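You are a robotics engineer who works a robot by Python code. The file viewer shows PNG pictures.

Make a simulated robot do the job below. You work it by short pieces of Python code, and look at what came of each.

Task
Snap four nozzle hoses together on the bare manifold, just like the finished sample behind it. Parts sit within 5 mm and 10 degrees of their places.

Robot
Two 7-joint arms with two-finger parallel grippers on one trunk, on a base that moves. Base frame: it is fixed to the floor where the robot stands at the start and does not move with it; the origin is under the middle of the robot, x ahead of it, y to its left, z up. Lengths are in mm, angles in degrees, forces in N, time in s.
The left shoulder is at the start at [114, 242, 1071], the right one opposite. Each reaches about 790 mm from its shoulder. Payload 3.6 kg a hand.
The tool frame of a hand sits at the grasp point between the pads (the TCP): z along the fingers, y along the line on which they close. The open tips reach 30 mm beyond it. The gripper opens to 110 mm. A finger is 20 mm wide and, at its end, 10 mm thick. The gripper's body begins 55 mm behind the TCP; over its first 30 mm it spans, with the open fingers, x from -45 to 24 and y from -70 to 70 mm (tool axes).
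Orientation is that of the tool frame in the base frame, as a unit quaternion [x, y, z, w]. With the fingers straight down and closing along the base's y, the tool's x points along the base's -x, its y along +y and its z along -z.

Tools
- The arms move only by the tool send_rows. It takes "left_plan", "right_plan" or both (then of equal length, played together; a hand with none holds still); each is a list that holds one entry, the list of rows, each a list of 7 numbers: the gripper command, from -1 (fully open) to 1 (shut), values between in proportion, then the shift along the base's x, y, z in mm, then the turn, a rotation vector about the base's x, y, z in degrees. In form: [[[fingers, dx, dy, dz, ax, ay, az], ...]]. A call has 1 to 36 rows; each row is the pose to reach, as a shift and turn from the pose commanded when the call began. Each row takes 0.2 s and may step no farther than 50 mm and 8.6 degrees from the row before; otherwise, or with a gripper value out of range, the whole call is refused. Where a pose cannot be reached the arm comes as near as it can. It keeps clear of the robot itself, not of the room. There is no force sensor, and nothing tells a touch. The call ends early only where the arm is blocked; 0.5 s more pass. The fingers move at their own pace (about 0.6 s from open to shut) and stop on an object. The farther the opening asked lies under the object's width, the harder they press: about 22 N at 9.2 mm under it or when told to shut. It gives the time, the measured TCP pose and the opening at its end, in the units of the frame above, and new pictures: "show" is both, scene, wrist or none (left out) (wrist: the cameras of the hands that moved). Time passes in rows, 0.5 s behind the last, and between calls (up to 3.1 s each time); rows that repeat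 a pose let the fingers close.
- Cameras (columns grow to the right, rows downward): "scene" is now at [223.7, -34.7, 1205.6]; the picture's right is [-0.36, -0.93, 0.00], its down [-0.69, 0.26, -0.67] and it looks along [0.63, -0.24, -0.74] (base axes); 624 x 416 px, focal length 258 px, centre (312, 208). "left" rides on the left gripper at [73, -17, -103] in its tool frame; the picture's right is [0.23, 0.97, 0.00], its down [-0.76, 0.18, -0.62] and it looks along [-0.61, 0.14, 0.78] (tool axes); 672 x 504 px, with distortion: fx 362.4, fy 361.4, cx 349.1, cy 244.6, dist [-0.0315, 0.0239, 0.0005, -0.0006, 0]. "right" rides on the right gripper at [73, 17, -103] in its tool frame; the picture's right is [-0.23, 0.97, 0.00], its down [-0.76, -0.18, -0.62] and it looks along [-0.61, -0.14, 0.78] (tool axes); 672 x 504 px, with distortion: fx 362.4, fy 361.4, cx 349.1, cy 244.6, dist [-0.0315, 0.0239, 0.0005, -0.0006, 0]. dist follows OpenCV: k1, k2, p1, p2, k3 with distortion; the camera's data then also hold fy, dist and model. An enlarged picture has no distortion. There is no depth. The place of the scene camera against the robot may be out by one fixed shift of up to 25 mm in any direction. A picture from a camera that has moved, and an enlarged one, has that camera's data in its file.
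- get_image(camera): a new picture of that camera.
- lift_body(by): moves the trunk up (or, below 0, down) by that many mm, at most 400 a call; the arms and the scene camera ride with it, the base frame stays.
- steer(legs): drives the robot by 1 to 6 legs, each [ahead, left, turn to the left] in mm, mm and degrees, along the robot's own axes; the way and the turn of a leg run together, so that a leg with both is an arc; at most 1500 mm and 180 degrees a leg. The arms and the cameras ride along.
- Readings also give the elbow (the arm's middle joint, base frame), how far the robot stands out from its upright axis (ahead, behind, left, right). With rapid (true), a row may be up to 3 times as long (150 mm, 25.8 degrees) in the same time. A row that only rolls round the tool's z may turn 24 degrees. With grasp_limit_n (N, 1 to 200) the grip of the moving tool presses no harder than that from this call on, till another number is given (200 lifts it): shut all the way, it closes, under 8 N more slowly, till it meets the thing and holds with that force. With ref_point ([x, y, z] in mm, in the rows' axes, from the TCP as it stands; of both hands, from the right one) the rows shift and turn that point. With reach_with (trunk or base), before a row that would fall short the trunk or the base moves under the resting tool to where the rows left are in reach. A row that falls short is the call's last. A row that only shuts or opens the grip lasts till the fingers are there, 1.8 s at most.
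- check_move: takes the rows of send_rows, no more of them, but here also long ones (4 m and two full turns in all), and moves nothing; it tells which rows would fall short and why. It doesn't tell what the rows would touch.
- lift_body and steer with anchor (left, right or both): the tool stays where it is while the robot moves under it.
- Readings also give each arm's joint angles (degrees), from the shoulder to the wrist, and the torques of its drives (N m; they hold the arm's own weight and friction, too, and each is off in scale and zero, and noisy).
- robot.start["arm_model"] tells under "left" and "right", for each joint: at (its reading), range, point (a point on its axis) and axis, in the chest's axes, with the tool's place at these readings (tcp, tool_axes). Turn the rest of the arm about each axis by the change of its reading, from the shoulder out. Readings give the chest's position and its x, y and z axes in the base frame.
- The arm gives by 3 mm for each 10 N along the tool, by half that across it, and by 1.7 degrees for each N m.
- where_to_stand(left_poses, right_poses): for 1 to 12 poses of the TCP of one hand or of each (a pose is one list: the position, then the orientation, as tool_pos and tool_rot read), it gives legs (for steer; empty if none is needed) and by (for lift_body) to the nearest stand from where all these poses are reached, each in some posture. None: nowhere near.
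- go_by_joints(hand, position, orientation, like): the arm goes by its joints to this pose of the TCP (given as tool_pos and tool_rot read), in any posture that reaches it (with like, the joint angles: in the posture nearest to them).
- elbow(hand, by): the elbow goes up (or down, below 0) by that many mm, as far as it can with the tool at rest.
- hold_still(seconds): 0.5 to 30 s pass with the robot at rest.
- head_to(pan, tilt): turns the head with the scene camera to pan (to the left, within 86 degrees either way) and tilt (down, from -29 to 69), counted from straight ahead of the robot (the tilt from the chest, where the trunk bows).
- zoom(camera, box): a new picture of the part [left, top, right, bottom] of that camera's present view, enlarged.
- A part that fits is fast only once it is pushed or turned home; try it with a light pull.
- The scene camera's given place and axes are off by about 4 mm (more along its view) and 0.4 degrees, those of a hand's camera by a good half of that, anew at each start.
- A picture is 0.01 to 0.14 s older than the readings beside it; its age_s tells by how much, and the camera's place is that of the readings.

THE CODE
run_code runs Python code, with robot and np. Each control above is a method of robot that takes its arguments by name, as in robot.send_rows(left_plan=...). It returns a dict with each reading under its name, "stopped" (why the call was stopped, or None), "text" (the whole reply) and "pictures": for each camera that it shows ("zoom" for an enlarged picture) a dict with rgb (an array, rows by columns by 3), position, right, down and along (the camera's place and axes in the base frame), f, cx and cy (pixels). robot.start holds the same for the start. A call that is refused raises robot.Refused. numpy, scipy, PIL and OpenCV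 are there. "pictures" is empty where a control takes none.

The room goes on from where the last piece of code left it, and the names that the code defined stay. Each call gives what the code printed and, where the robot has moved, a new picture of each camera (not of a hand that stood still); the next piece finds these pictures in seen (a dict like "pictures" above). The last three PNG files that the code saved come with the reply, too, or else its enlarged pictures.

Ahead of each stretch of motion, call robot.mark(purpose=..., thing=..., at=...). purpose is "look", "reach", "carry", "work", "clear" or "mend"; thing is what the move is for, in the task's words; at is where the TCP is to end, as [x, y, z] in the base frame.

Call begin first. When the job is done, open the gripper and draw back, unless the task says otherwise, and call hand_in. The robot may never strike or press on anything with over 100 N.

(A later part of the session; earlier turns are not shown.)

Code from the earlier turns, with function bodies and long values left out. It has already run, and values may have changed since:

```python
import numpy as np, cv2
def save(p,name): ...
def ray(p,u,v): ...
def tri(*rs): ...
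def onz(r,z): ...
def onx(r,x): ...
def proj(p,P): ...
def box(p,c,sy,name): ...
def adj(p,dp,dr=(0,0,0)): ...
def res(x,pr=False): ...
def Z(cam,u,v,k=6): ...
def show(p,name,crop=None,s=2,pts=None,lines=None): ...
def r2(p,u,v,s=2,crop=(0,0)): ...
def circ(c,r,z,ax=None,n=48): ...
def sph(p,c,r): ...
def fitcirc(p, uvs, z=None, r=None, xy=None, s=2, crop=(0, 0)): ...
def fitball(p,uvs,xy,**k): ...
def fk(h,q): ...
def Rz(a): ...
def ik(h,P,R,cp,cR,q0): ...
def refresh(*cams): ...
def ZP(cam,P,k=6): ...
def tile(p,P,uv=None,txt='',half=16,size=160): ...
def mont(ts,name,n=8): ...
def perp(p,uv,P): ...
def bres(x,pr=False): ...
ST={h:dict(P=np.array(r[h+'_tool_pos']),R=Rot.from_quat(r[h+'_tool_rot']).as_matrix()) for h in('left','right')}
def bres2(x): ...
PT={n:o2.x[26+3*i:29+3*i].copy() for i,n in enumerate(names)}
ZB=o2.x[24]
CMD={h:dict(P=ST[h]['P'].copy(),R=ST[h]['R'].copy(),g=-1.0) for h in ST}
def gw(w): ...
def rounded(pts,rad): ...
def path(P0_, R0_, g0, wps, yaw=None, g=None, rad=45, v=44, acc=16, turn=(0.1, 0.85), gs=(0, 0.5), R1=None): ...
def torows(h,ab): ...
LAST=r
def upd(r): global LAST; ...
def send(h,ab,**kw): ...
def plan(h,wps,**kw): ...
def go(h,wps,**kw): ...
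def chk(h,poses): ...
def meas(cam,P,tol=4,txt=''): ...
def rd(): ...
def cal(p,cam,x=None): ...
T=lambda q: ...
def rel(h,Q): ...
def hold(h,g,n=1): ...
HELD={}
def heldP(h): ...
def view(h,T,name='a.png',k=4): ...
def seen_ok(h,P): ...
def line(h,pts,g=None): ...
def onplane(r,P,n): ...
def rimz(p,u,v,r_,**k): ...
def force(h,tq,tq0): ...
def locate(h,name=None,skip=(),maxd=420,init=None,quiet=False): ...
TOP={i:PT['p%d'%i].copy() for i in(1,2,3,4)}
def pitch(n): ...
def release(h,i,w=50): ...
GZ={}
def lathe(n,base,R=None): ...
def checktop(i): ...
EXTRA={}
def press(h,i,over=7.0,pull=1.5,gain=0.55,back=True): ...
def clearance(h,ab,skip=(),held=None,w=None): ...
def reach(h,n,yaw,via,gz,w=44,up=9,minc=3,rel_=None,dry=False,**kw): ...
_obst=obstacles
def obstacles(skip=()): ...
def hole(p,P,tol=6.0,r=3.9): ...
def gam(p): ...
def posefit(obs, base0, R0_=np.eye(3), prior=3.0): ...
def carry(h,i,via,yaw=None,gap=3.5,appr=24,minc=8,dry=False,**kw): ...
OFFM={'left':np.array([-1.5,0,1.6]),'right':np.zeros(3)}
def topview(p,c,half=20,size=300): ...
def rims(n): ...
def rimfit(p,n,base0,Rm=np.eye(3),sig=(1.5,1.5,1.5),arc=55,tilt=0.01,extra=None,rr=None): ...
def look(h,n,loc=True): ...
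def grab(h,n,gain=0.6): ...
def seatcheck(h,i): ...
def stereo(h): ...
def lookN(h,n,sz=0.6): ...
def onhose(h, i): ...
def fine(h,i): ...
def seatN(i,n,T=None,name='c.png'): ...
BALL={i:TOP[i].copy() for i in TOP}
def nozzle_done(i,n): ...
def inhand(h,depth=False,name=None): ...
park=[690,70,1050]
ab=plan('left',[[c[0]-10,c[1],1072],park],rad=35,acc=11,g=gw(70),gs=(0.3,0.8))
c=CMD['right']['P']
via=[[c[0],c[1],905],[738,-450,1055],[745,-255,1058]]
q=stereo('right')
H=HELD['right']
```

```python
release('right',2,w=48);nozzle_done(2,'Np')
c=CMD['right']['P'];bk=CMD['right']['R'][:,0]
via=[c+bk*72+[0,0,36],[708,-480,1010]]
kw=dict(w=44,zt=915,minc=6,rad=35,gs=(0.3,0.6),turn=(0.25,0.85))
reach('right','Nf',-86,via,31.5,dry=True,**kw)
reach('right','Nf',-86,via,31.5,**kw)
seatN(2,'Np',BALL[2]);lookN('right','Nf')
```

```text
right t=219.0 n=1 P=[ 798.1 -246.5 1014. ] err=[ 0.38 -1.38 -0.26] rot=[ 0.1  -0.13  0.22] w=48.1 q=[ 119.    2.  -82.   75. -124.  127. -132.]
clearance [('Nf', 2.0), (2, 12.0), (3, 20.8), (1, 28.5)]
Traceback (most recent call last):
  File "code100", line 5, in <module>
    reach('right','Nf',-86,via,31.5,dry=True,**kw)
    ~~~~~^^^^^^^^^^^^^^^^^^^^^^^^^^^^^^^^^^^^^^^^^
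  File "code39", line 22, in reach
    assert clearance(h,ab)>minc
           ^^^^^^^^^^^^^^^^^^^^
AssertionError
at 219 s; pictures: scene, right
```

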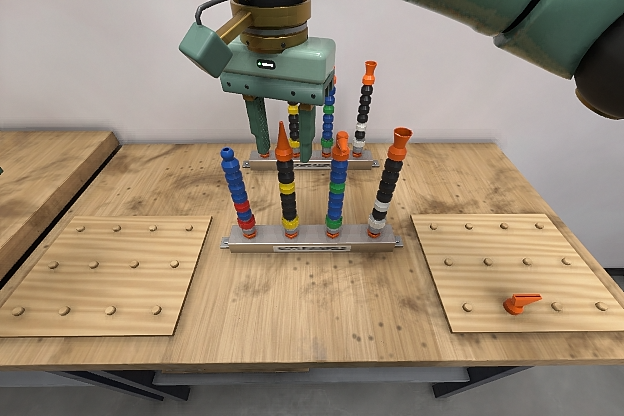

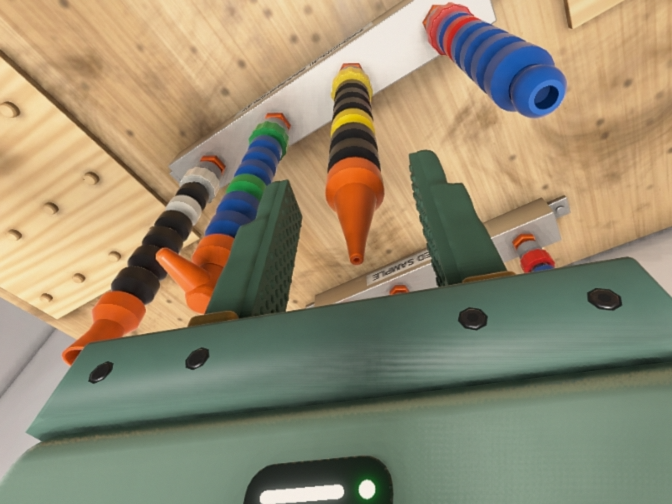

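```python
def fanpts(b):
    t=np.linspace(0,2*np.pi,12,endpoint=False)
    return np.r_[[b+[12*np.cos(a),12*np.sin(a),z] for a in t for z in(0,5,9)],[b+Rz(4)@[x,y*(7+13*(z-16)/26),z] for x in(-4,4) for y in np.linspace(-1,1,7) for z in(16,24,33,42)]]
def obstacles(skip=()):
    O=_obst(skip)
    if 'Nf' in O:O['Nf']=fanpts(np.array([*PT['Nf'][:2],ZB]))
    return {k:v for k,v in O.items() if k not in skip}
reach('right','Nf',-86,via,31.5,dry=True,**kw)
reach('right','Nf',-86,via,31.5,**kw)
seatN(2,'Np',BALL[2]);lookN('right','Nf')
```

```text
clearance [('Nf', 10.1), (2, 12.0), (3, 20.8), (1, 28.5)]
every row is in reach
clearance [('Nf', 10.1), (2, 12.0), (3, 20.8), (1, 28.5)]
right t=223.0 n=19 P=[ 693.2 -599.   827.6] err=[0.8  0.5  0.34] rot=[-0.01  0.32  0.21] w=44.3 q=[  78.   74.  -70.  135. -135.  110.  -67.]
right at [ 692.8  -599.75  827.88] true-cmd [ 0.4  -0.25  0.62] rot [0. 0. 0.] read-cmd [0.8  0.5  0.34] {}
part in tool [-0.72 -0.45 40.22] by rims [-2.82  1.2  39.65] res 0.03
nozzle above its seat -0.08 (res 0.11); segment below 0.00 (res 0.17)
right at [ 692.8  -599.75  827.88] true-cmd [ 0.4  -0.25  0.62] rot [0. 0. 0.] read-cmd [0.8  0.5  0.34] {}
part in tool [-0.72 -0.45 40.22] by rims [-3.08  1.16 40.22] 0.05 free z [-2.75  1.23 39.47] 0.05
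at 223 s; pictures: scene, right, c.png, a.png
```

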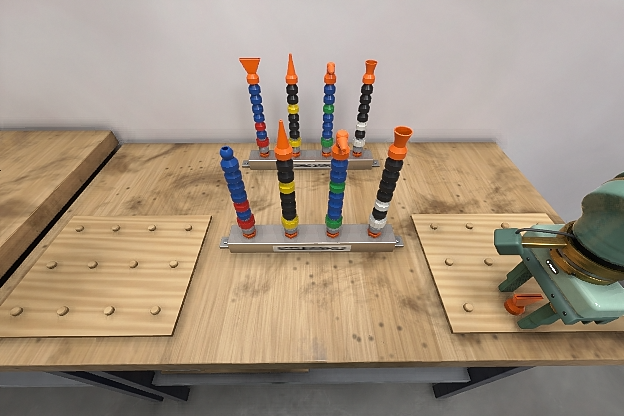

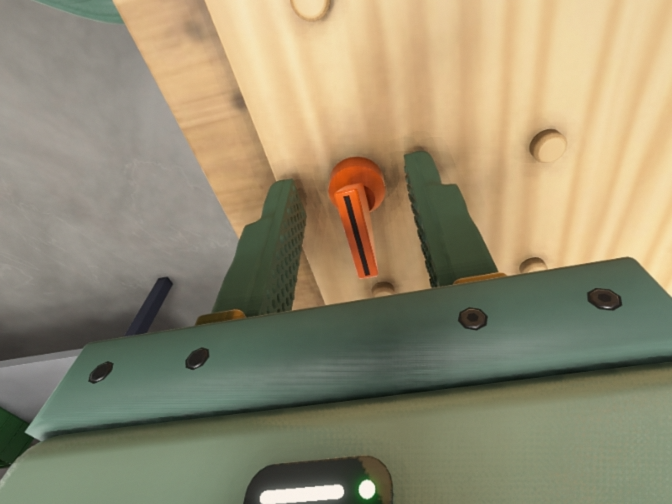

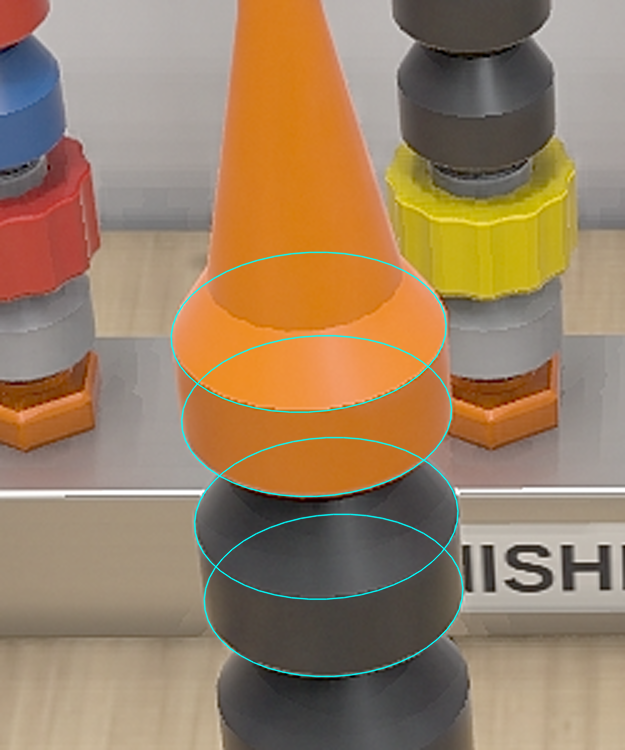

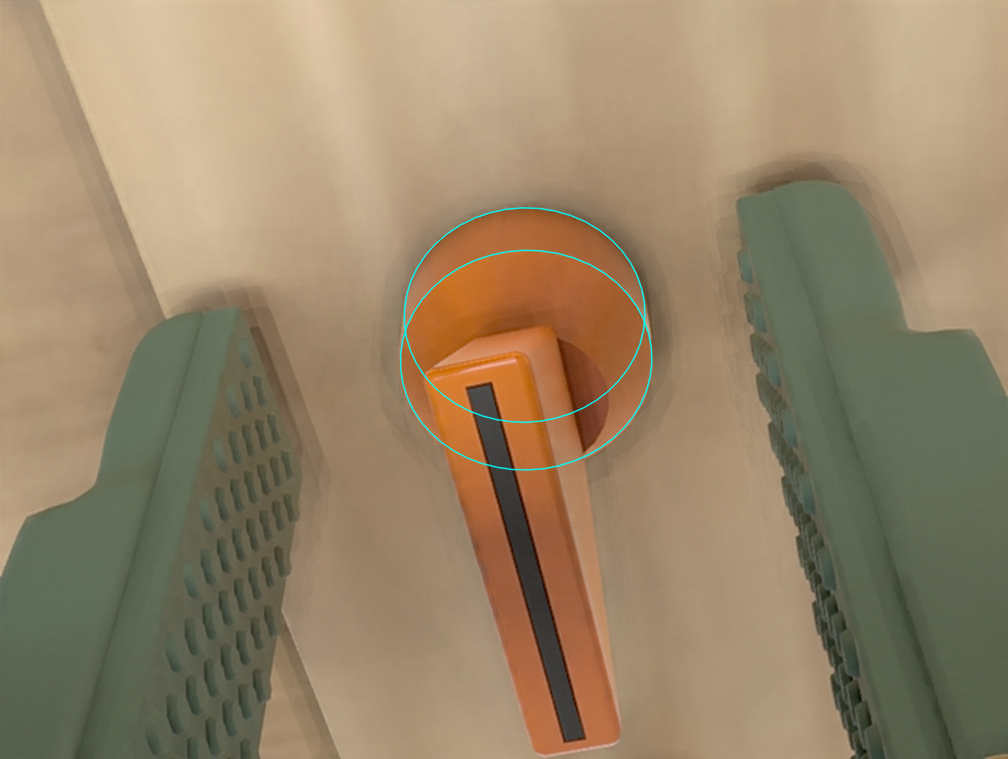

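```python
def onhose(h,i):
    b0=TOP[i]-[0,0,70.5];p=ZP(h,TOP[i]-[0,0,35],4)
    b,tl,e=rimfit(p,'K3',b0,sig=(3,3,0.01),arc=50);print('hose rims seen - map',b-b0,'res',round(e,2))
    if e<0.15:ST[h]['P']=ST[h]['P']-(b-b0)
    show(gam(p),'c.png',s=1.5,lines=lathe('K3',b)[:6])
GZ['right']=31.6;grab('right','Nf',gain=0.7);HELD['right']['zb']=31.4;c=CMD['right']['P']
OFFM['right']=np.array([-0.5,-0.5,-0.3])
via=[[c[0],c[1],905],[705,-450,1045],[728,-180,1060]]
carry('right',1,via,appr=28,gap=4,dry=True);carry('right',1,via,appr=28,gap=4)
onhose('right',1);view('right',TOP[1]);print(LAST['right_elbow'])
```

```text
clearance [('peg5', 38.1), ('peg6', 52.6), (4, 113.4), (3, 173.2)]
right t=224.4 n=3 P=[ 692.1 -601.7  820.3] err=[-1.26 -0.1   1.66] rot=[-0.01  0.16  0.3 ] w=23.1 q=[  77.   74.  -70.  134. -136.  108.  -67.]
in hand [ 0.6   0.05 29.95] res 0.07 tilt [0. 0.] bore False was [0. 0.] 31.6
clearance [(3, 35.9), (2, 37.4), ('peg6', 46.3), (4, 62.7)]
every row is in reach
clearance [(3, 35.9), (2, 37.4), ('peg6', 46.3), (4, 62.7)]
right t=228.6 n=19 P=[ 793.3 -171.1 1029.2] err=[0.29 0.09 1.32] rot=[-0.25  0.07  0.05] w=23.1 q=[ 120.  -15.  -79.   53. -130.  131.  -68.]
right at [ 793.15 -171.64 1028.99] true-cmd [ 0.15 -0.46  1.11] rot [0. 0. 0.] read-cmd [0.29 0.09 1.32] {}
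in hand [ 0.93 -0.02 29.26] res 0.07 tilt [0. 0.] bore False was [0.6  0.05] 31.4
held-target [0.55 0.37 7.55]
hose rims seen - map [ 0.5  -0.26  0.  ] res 0.09
held-target [0.05 0.62 7.55]
[690.2, -429.2, 1148.3]
at 229 s; pictures: scene, right, c.png, a.png
```

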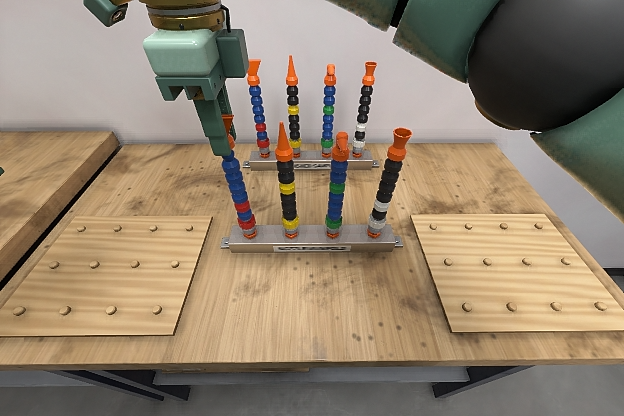

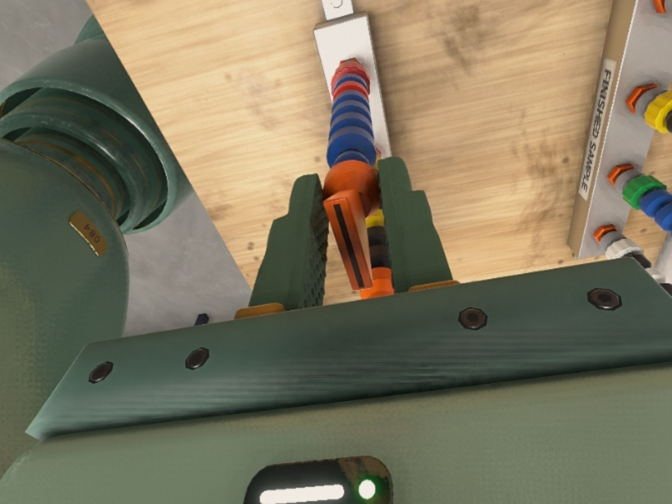

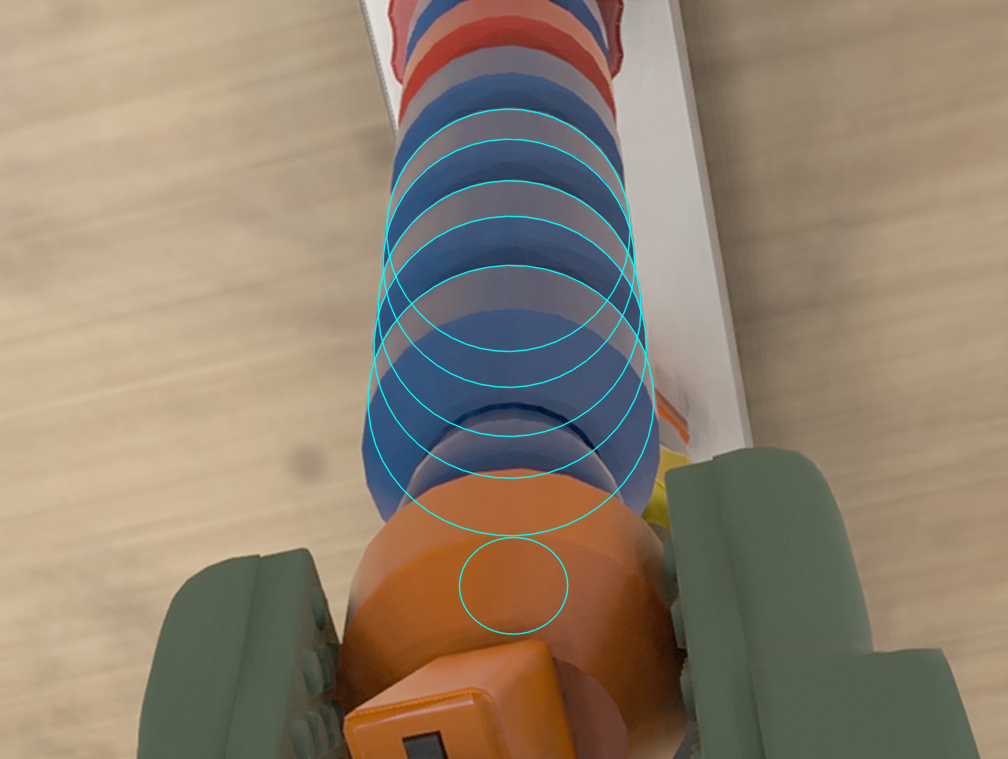

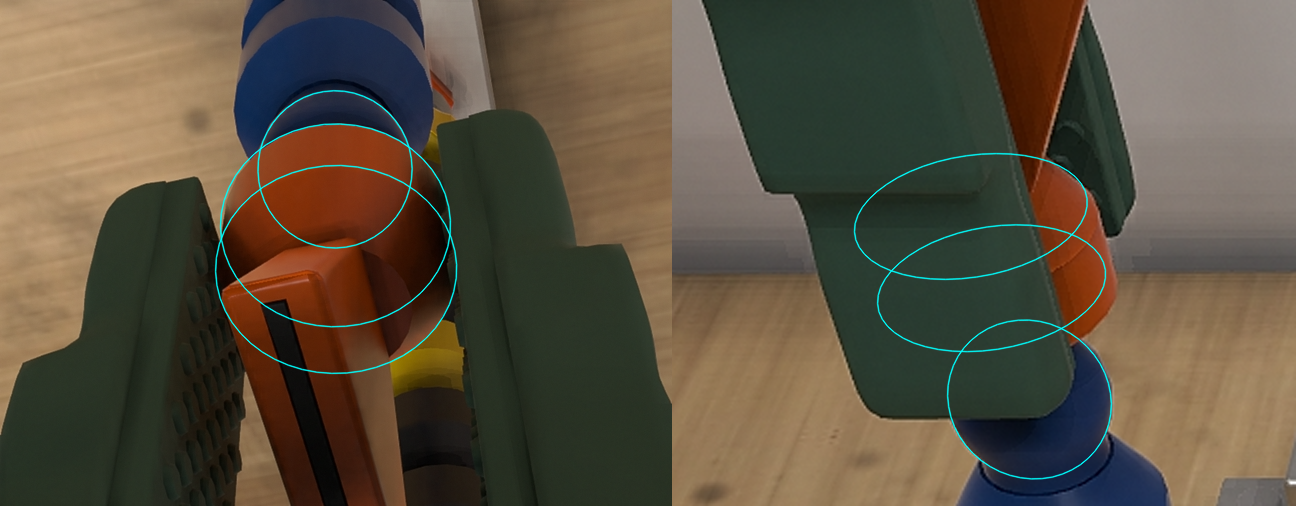

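```python
HELD['right'].update(xy=np.array([-0.25,-0.1]),zb=31.8);view('right',TOP[1])
```

```text
held-target [ 0.05 -0.57  5.01]
at 229 s; pictures: a.png
```

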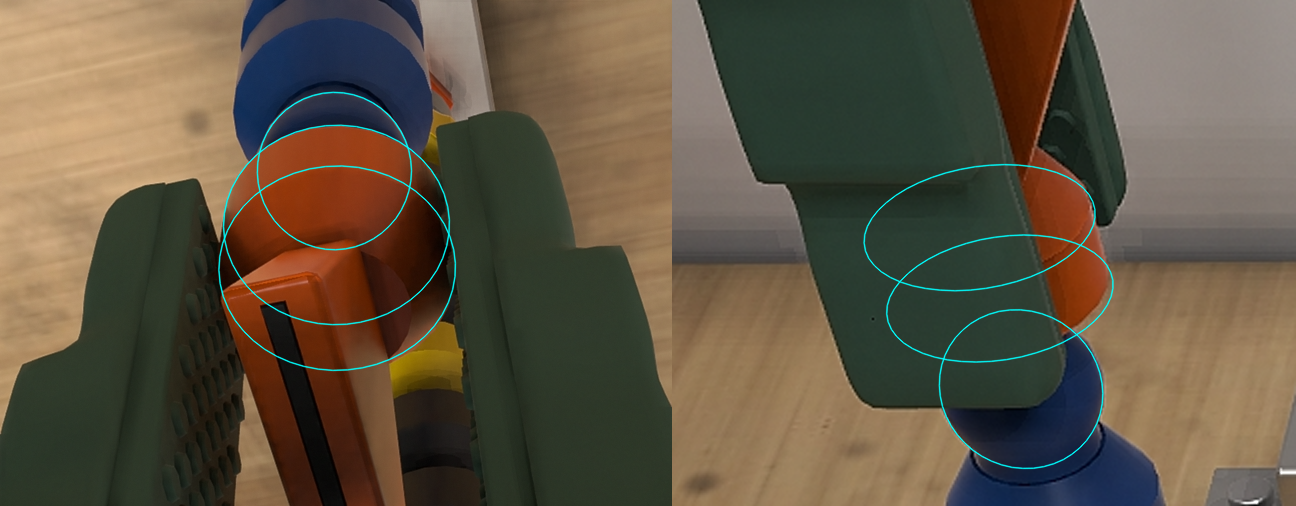

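```python
HELD['right'].update(xy=np.array([-0.05,-0.1]),zb=31.4)
press('right',1,over=7,pull=1.2,gain=0.5)
HELD['right'].update(xy=np.array([-0.05,-0.1]),zb=31.4);onhose('right',1);view('right',TOP[1]);seatN(1,'Nf',name='b.png');
```

```text
right t=230.7 n=9 P=[ 793.1 -170.9 1011.9] err=[ 0.11  0.1  -1.18] rot=[-0.25  0.23  0.05] w=22.9 q=[ 118.  -14.  -80.   55. -130.  129.  -66.]
right at [ 792.62 -171.02 1012.98] true-cmd [-0.37 -0.02 -0.09] rot [0. 0. 0.] read-cmd [ 0.11  0.1  -1.18] {}
in hand [ 1.1   0.06 28.57] res 0.08 tilt [0. 0.] bore False was [-0.05 -0.1 ] 31.4
held-target [ 0.08  1.16 -7.77]
hose rims seen - map [-0.   -0.03  0.  ] res 0.11
held-target [  0.     0.03 -10.6 ]
nozzle above its seat -0.08 (res 0.01); segment below 0.05 (res 0.11)
at 231 s; pictures: scene, right, c.png, a.png, b.png
```

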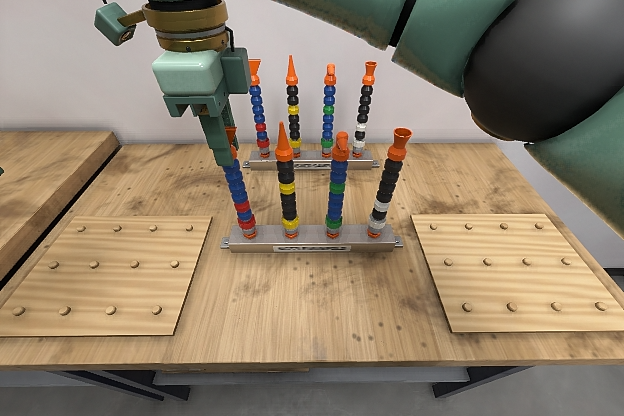

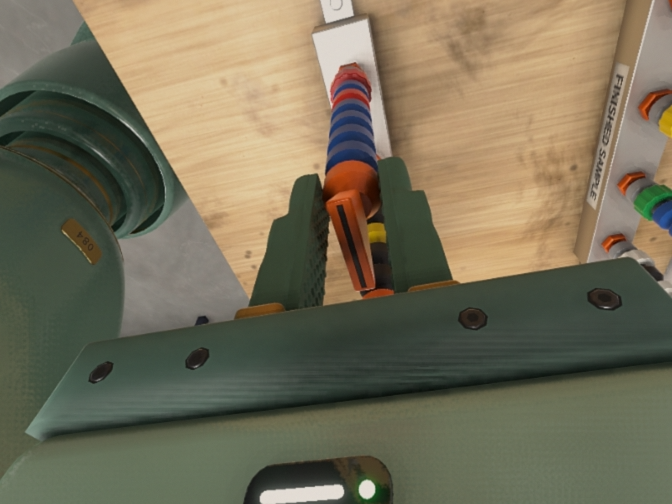

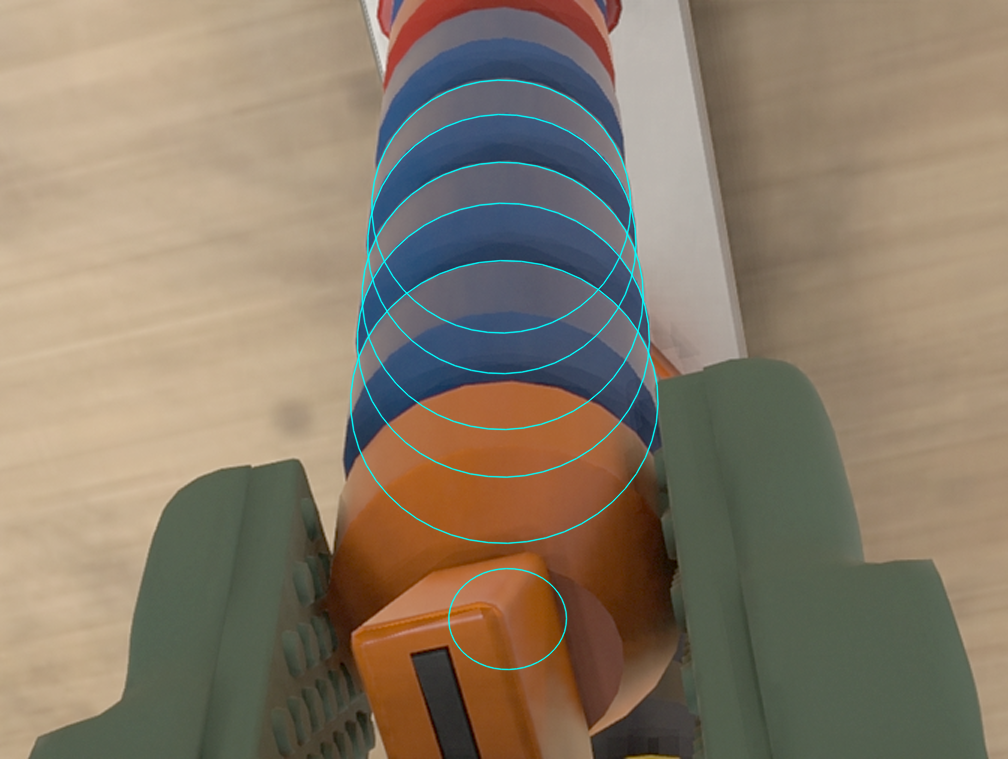

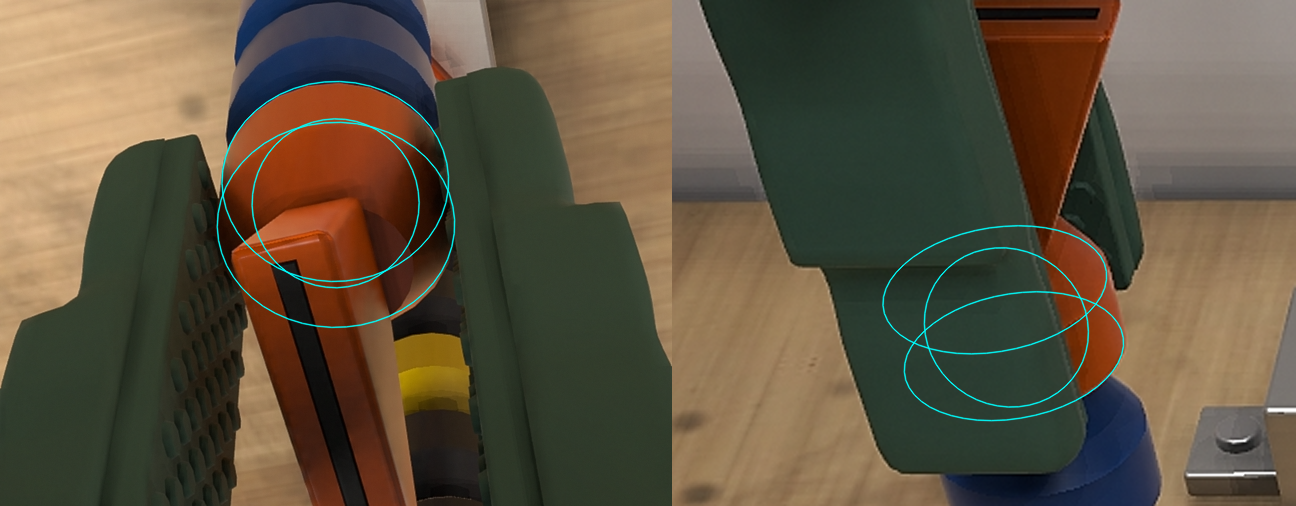

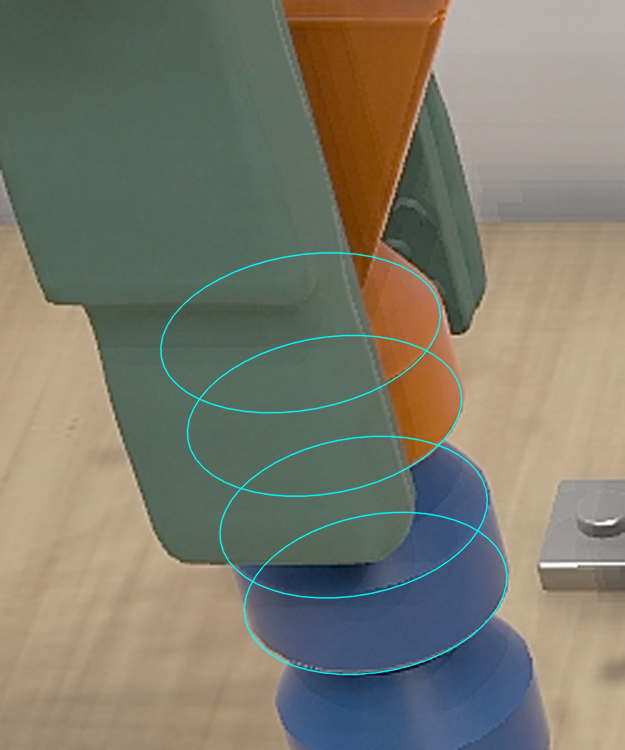

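```python
release('right',1,w=50);nozzle_done(1,'Nf');EXTRA[1]=fanpts(BALL[1]-[0,0,10.5])
c=CMD['right']['P'];park=[690,-580,1060]
robot.mark(purpose='clear',thing='flat nozzle',at=park)
ab=plan('right',[[c[0]-3,c[1],1082],[715,-215,1085],park],rad=30,acc=11,g=gw(75),gs=(0.4,0.9));assert clearance('right',ab)>6
t=robot.check_move(right_plan=[torows('right',ab)])['text'];print(t);assert t.startswith('every')
send('right',ab)
ims=[seatN(i,n,BALL[i],name=None) for i,n in((1,'Nf'),(2,'Np'),(3,'N9'),(4,'Nl'))]
mont([cv2.resize(a,None,fx=.55,fy=.55,interpolation=cv2.INTER_AREA) for a in ims],'c.png',4)
F=cal(robot.zoom(camera='scene',box=[165,45,465,260])['pictures']['zoom'],'scene');show(F,'a.png',s=2)
F2=cal(robot.zoom(camera='scene',box=[205,115,425,260])['pictures']['zoom'],'scene');show(F2,'b.png',s=2)
```

```text
right t=231.3 n=1 P=[ 792.8 -171.4 1014.6] err=[-0.19 -0.4   1.52] rot=[-0.25  0.23  0.05] w=49.9 q=[ 118.  -15.  -80.   55. -130.  130.  -66.]
clearance [(1, 12.4), (2, 34.9), (3, 44.8), (4, 57.7)]
every row is in reach
right t=234.9 n=16 P=[ 690.8 -581.3 1061.3] err=[ 0.8 -1.3  1.3] rot=[-0.25  0.07  0.37] w=75.0 q=[ 128.   65.  -77.  124. -120.  145.  -83.]
nozzle above its seat -0.13 (res 0.10); segment below 0.01 (res 0.12)
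nozzle above its seat -0.08 (res 0.12); segment below 0.01 (res 0.19)
nozzle above its seat -0.13 (res 0.12); segment below -0.03 (res 0.16)
nozzle above its seat -0.15 (res 0.12); segment below -0.04 (res 0.25)
at 235 s; pictures: scene, right, c.png, a.png, b.png
```

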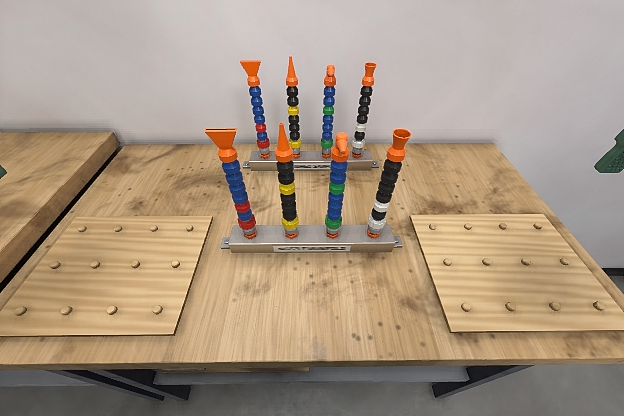

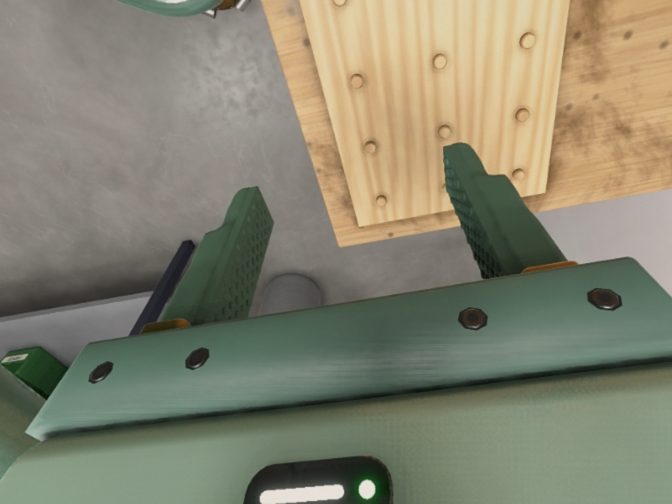

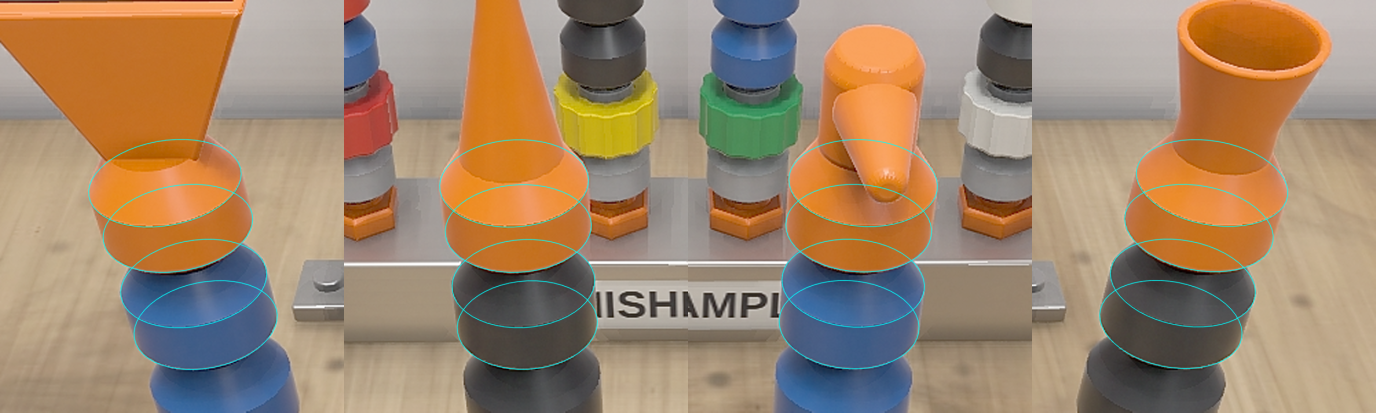

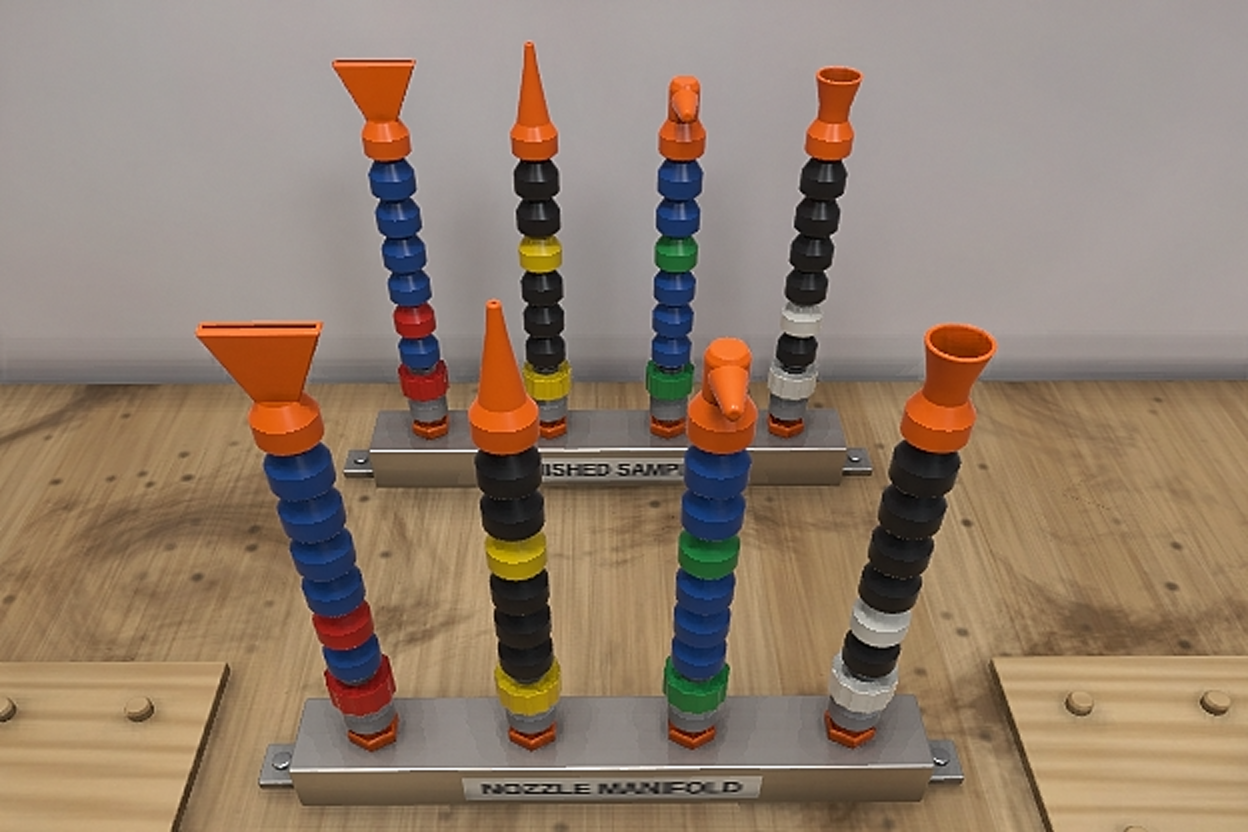

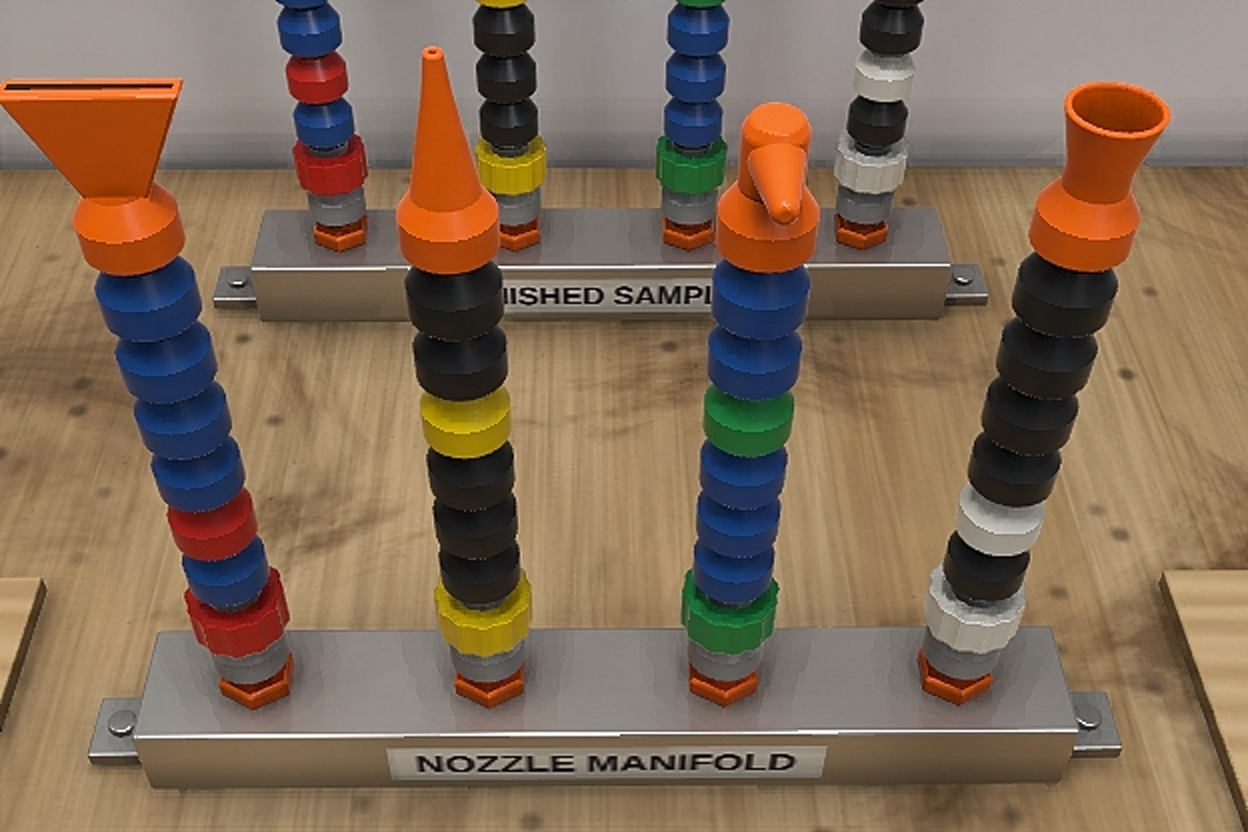

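```python
def ov(p,pts):return show(gam(p),None,crop=[162,58,462,358],s=2,lines=pts)
b1=BALL[1]-[0,0,10.5];b3=BALL[3]-[0,0,10.5]
p1=ZP('scene',b1+[0,0,32]);p3=ZP('scene',b3+[-8,0,22])
mont([ov(p1,[[b1+Rz(4+a)@[0,-18,41.8],b1+Rz(4+a)@[0,18,41.8]] for a in(0,)]+[[b1+Rz(4+a)@[0,14,41.8],b1+Rz(4+a)@[0,18,41.8]] for a in(-10,10)]),
      ov(p3,[circ(b3+Rz(4+a)@[-25.9,0,25.2],0.5,0) for a in(-10,0,10)])],'a.png')
```

```text
at 235 s; pictures: a.png
```

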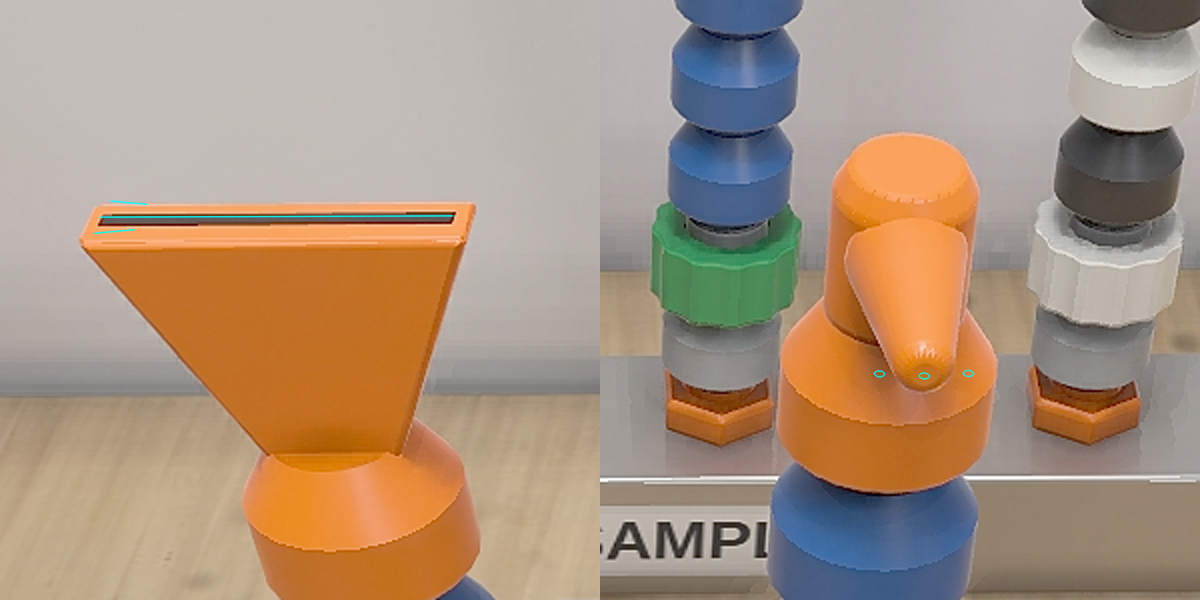

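Request:
hand_in()

```text
Handed in.
```

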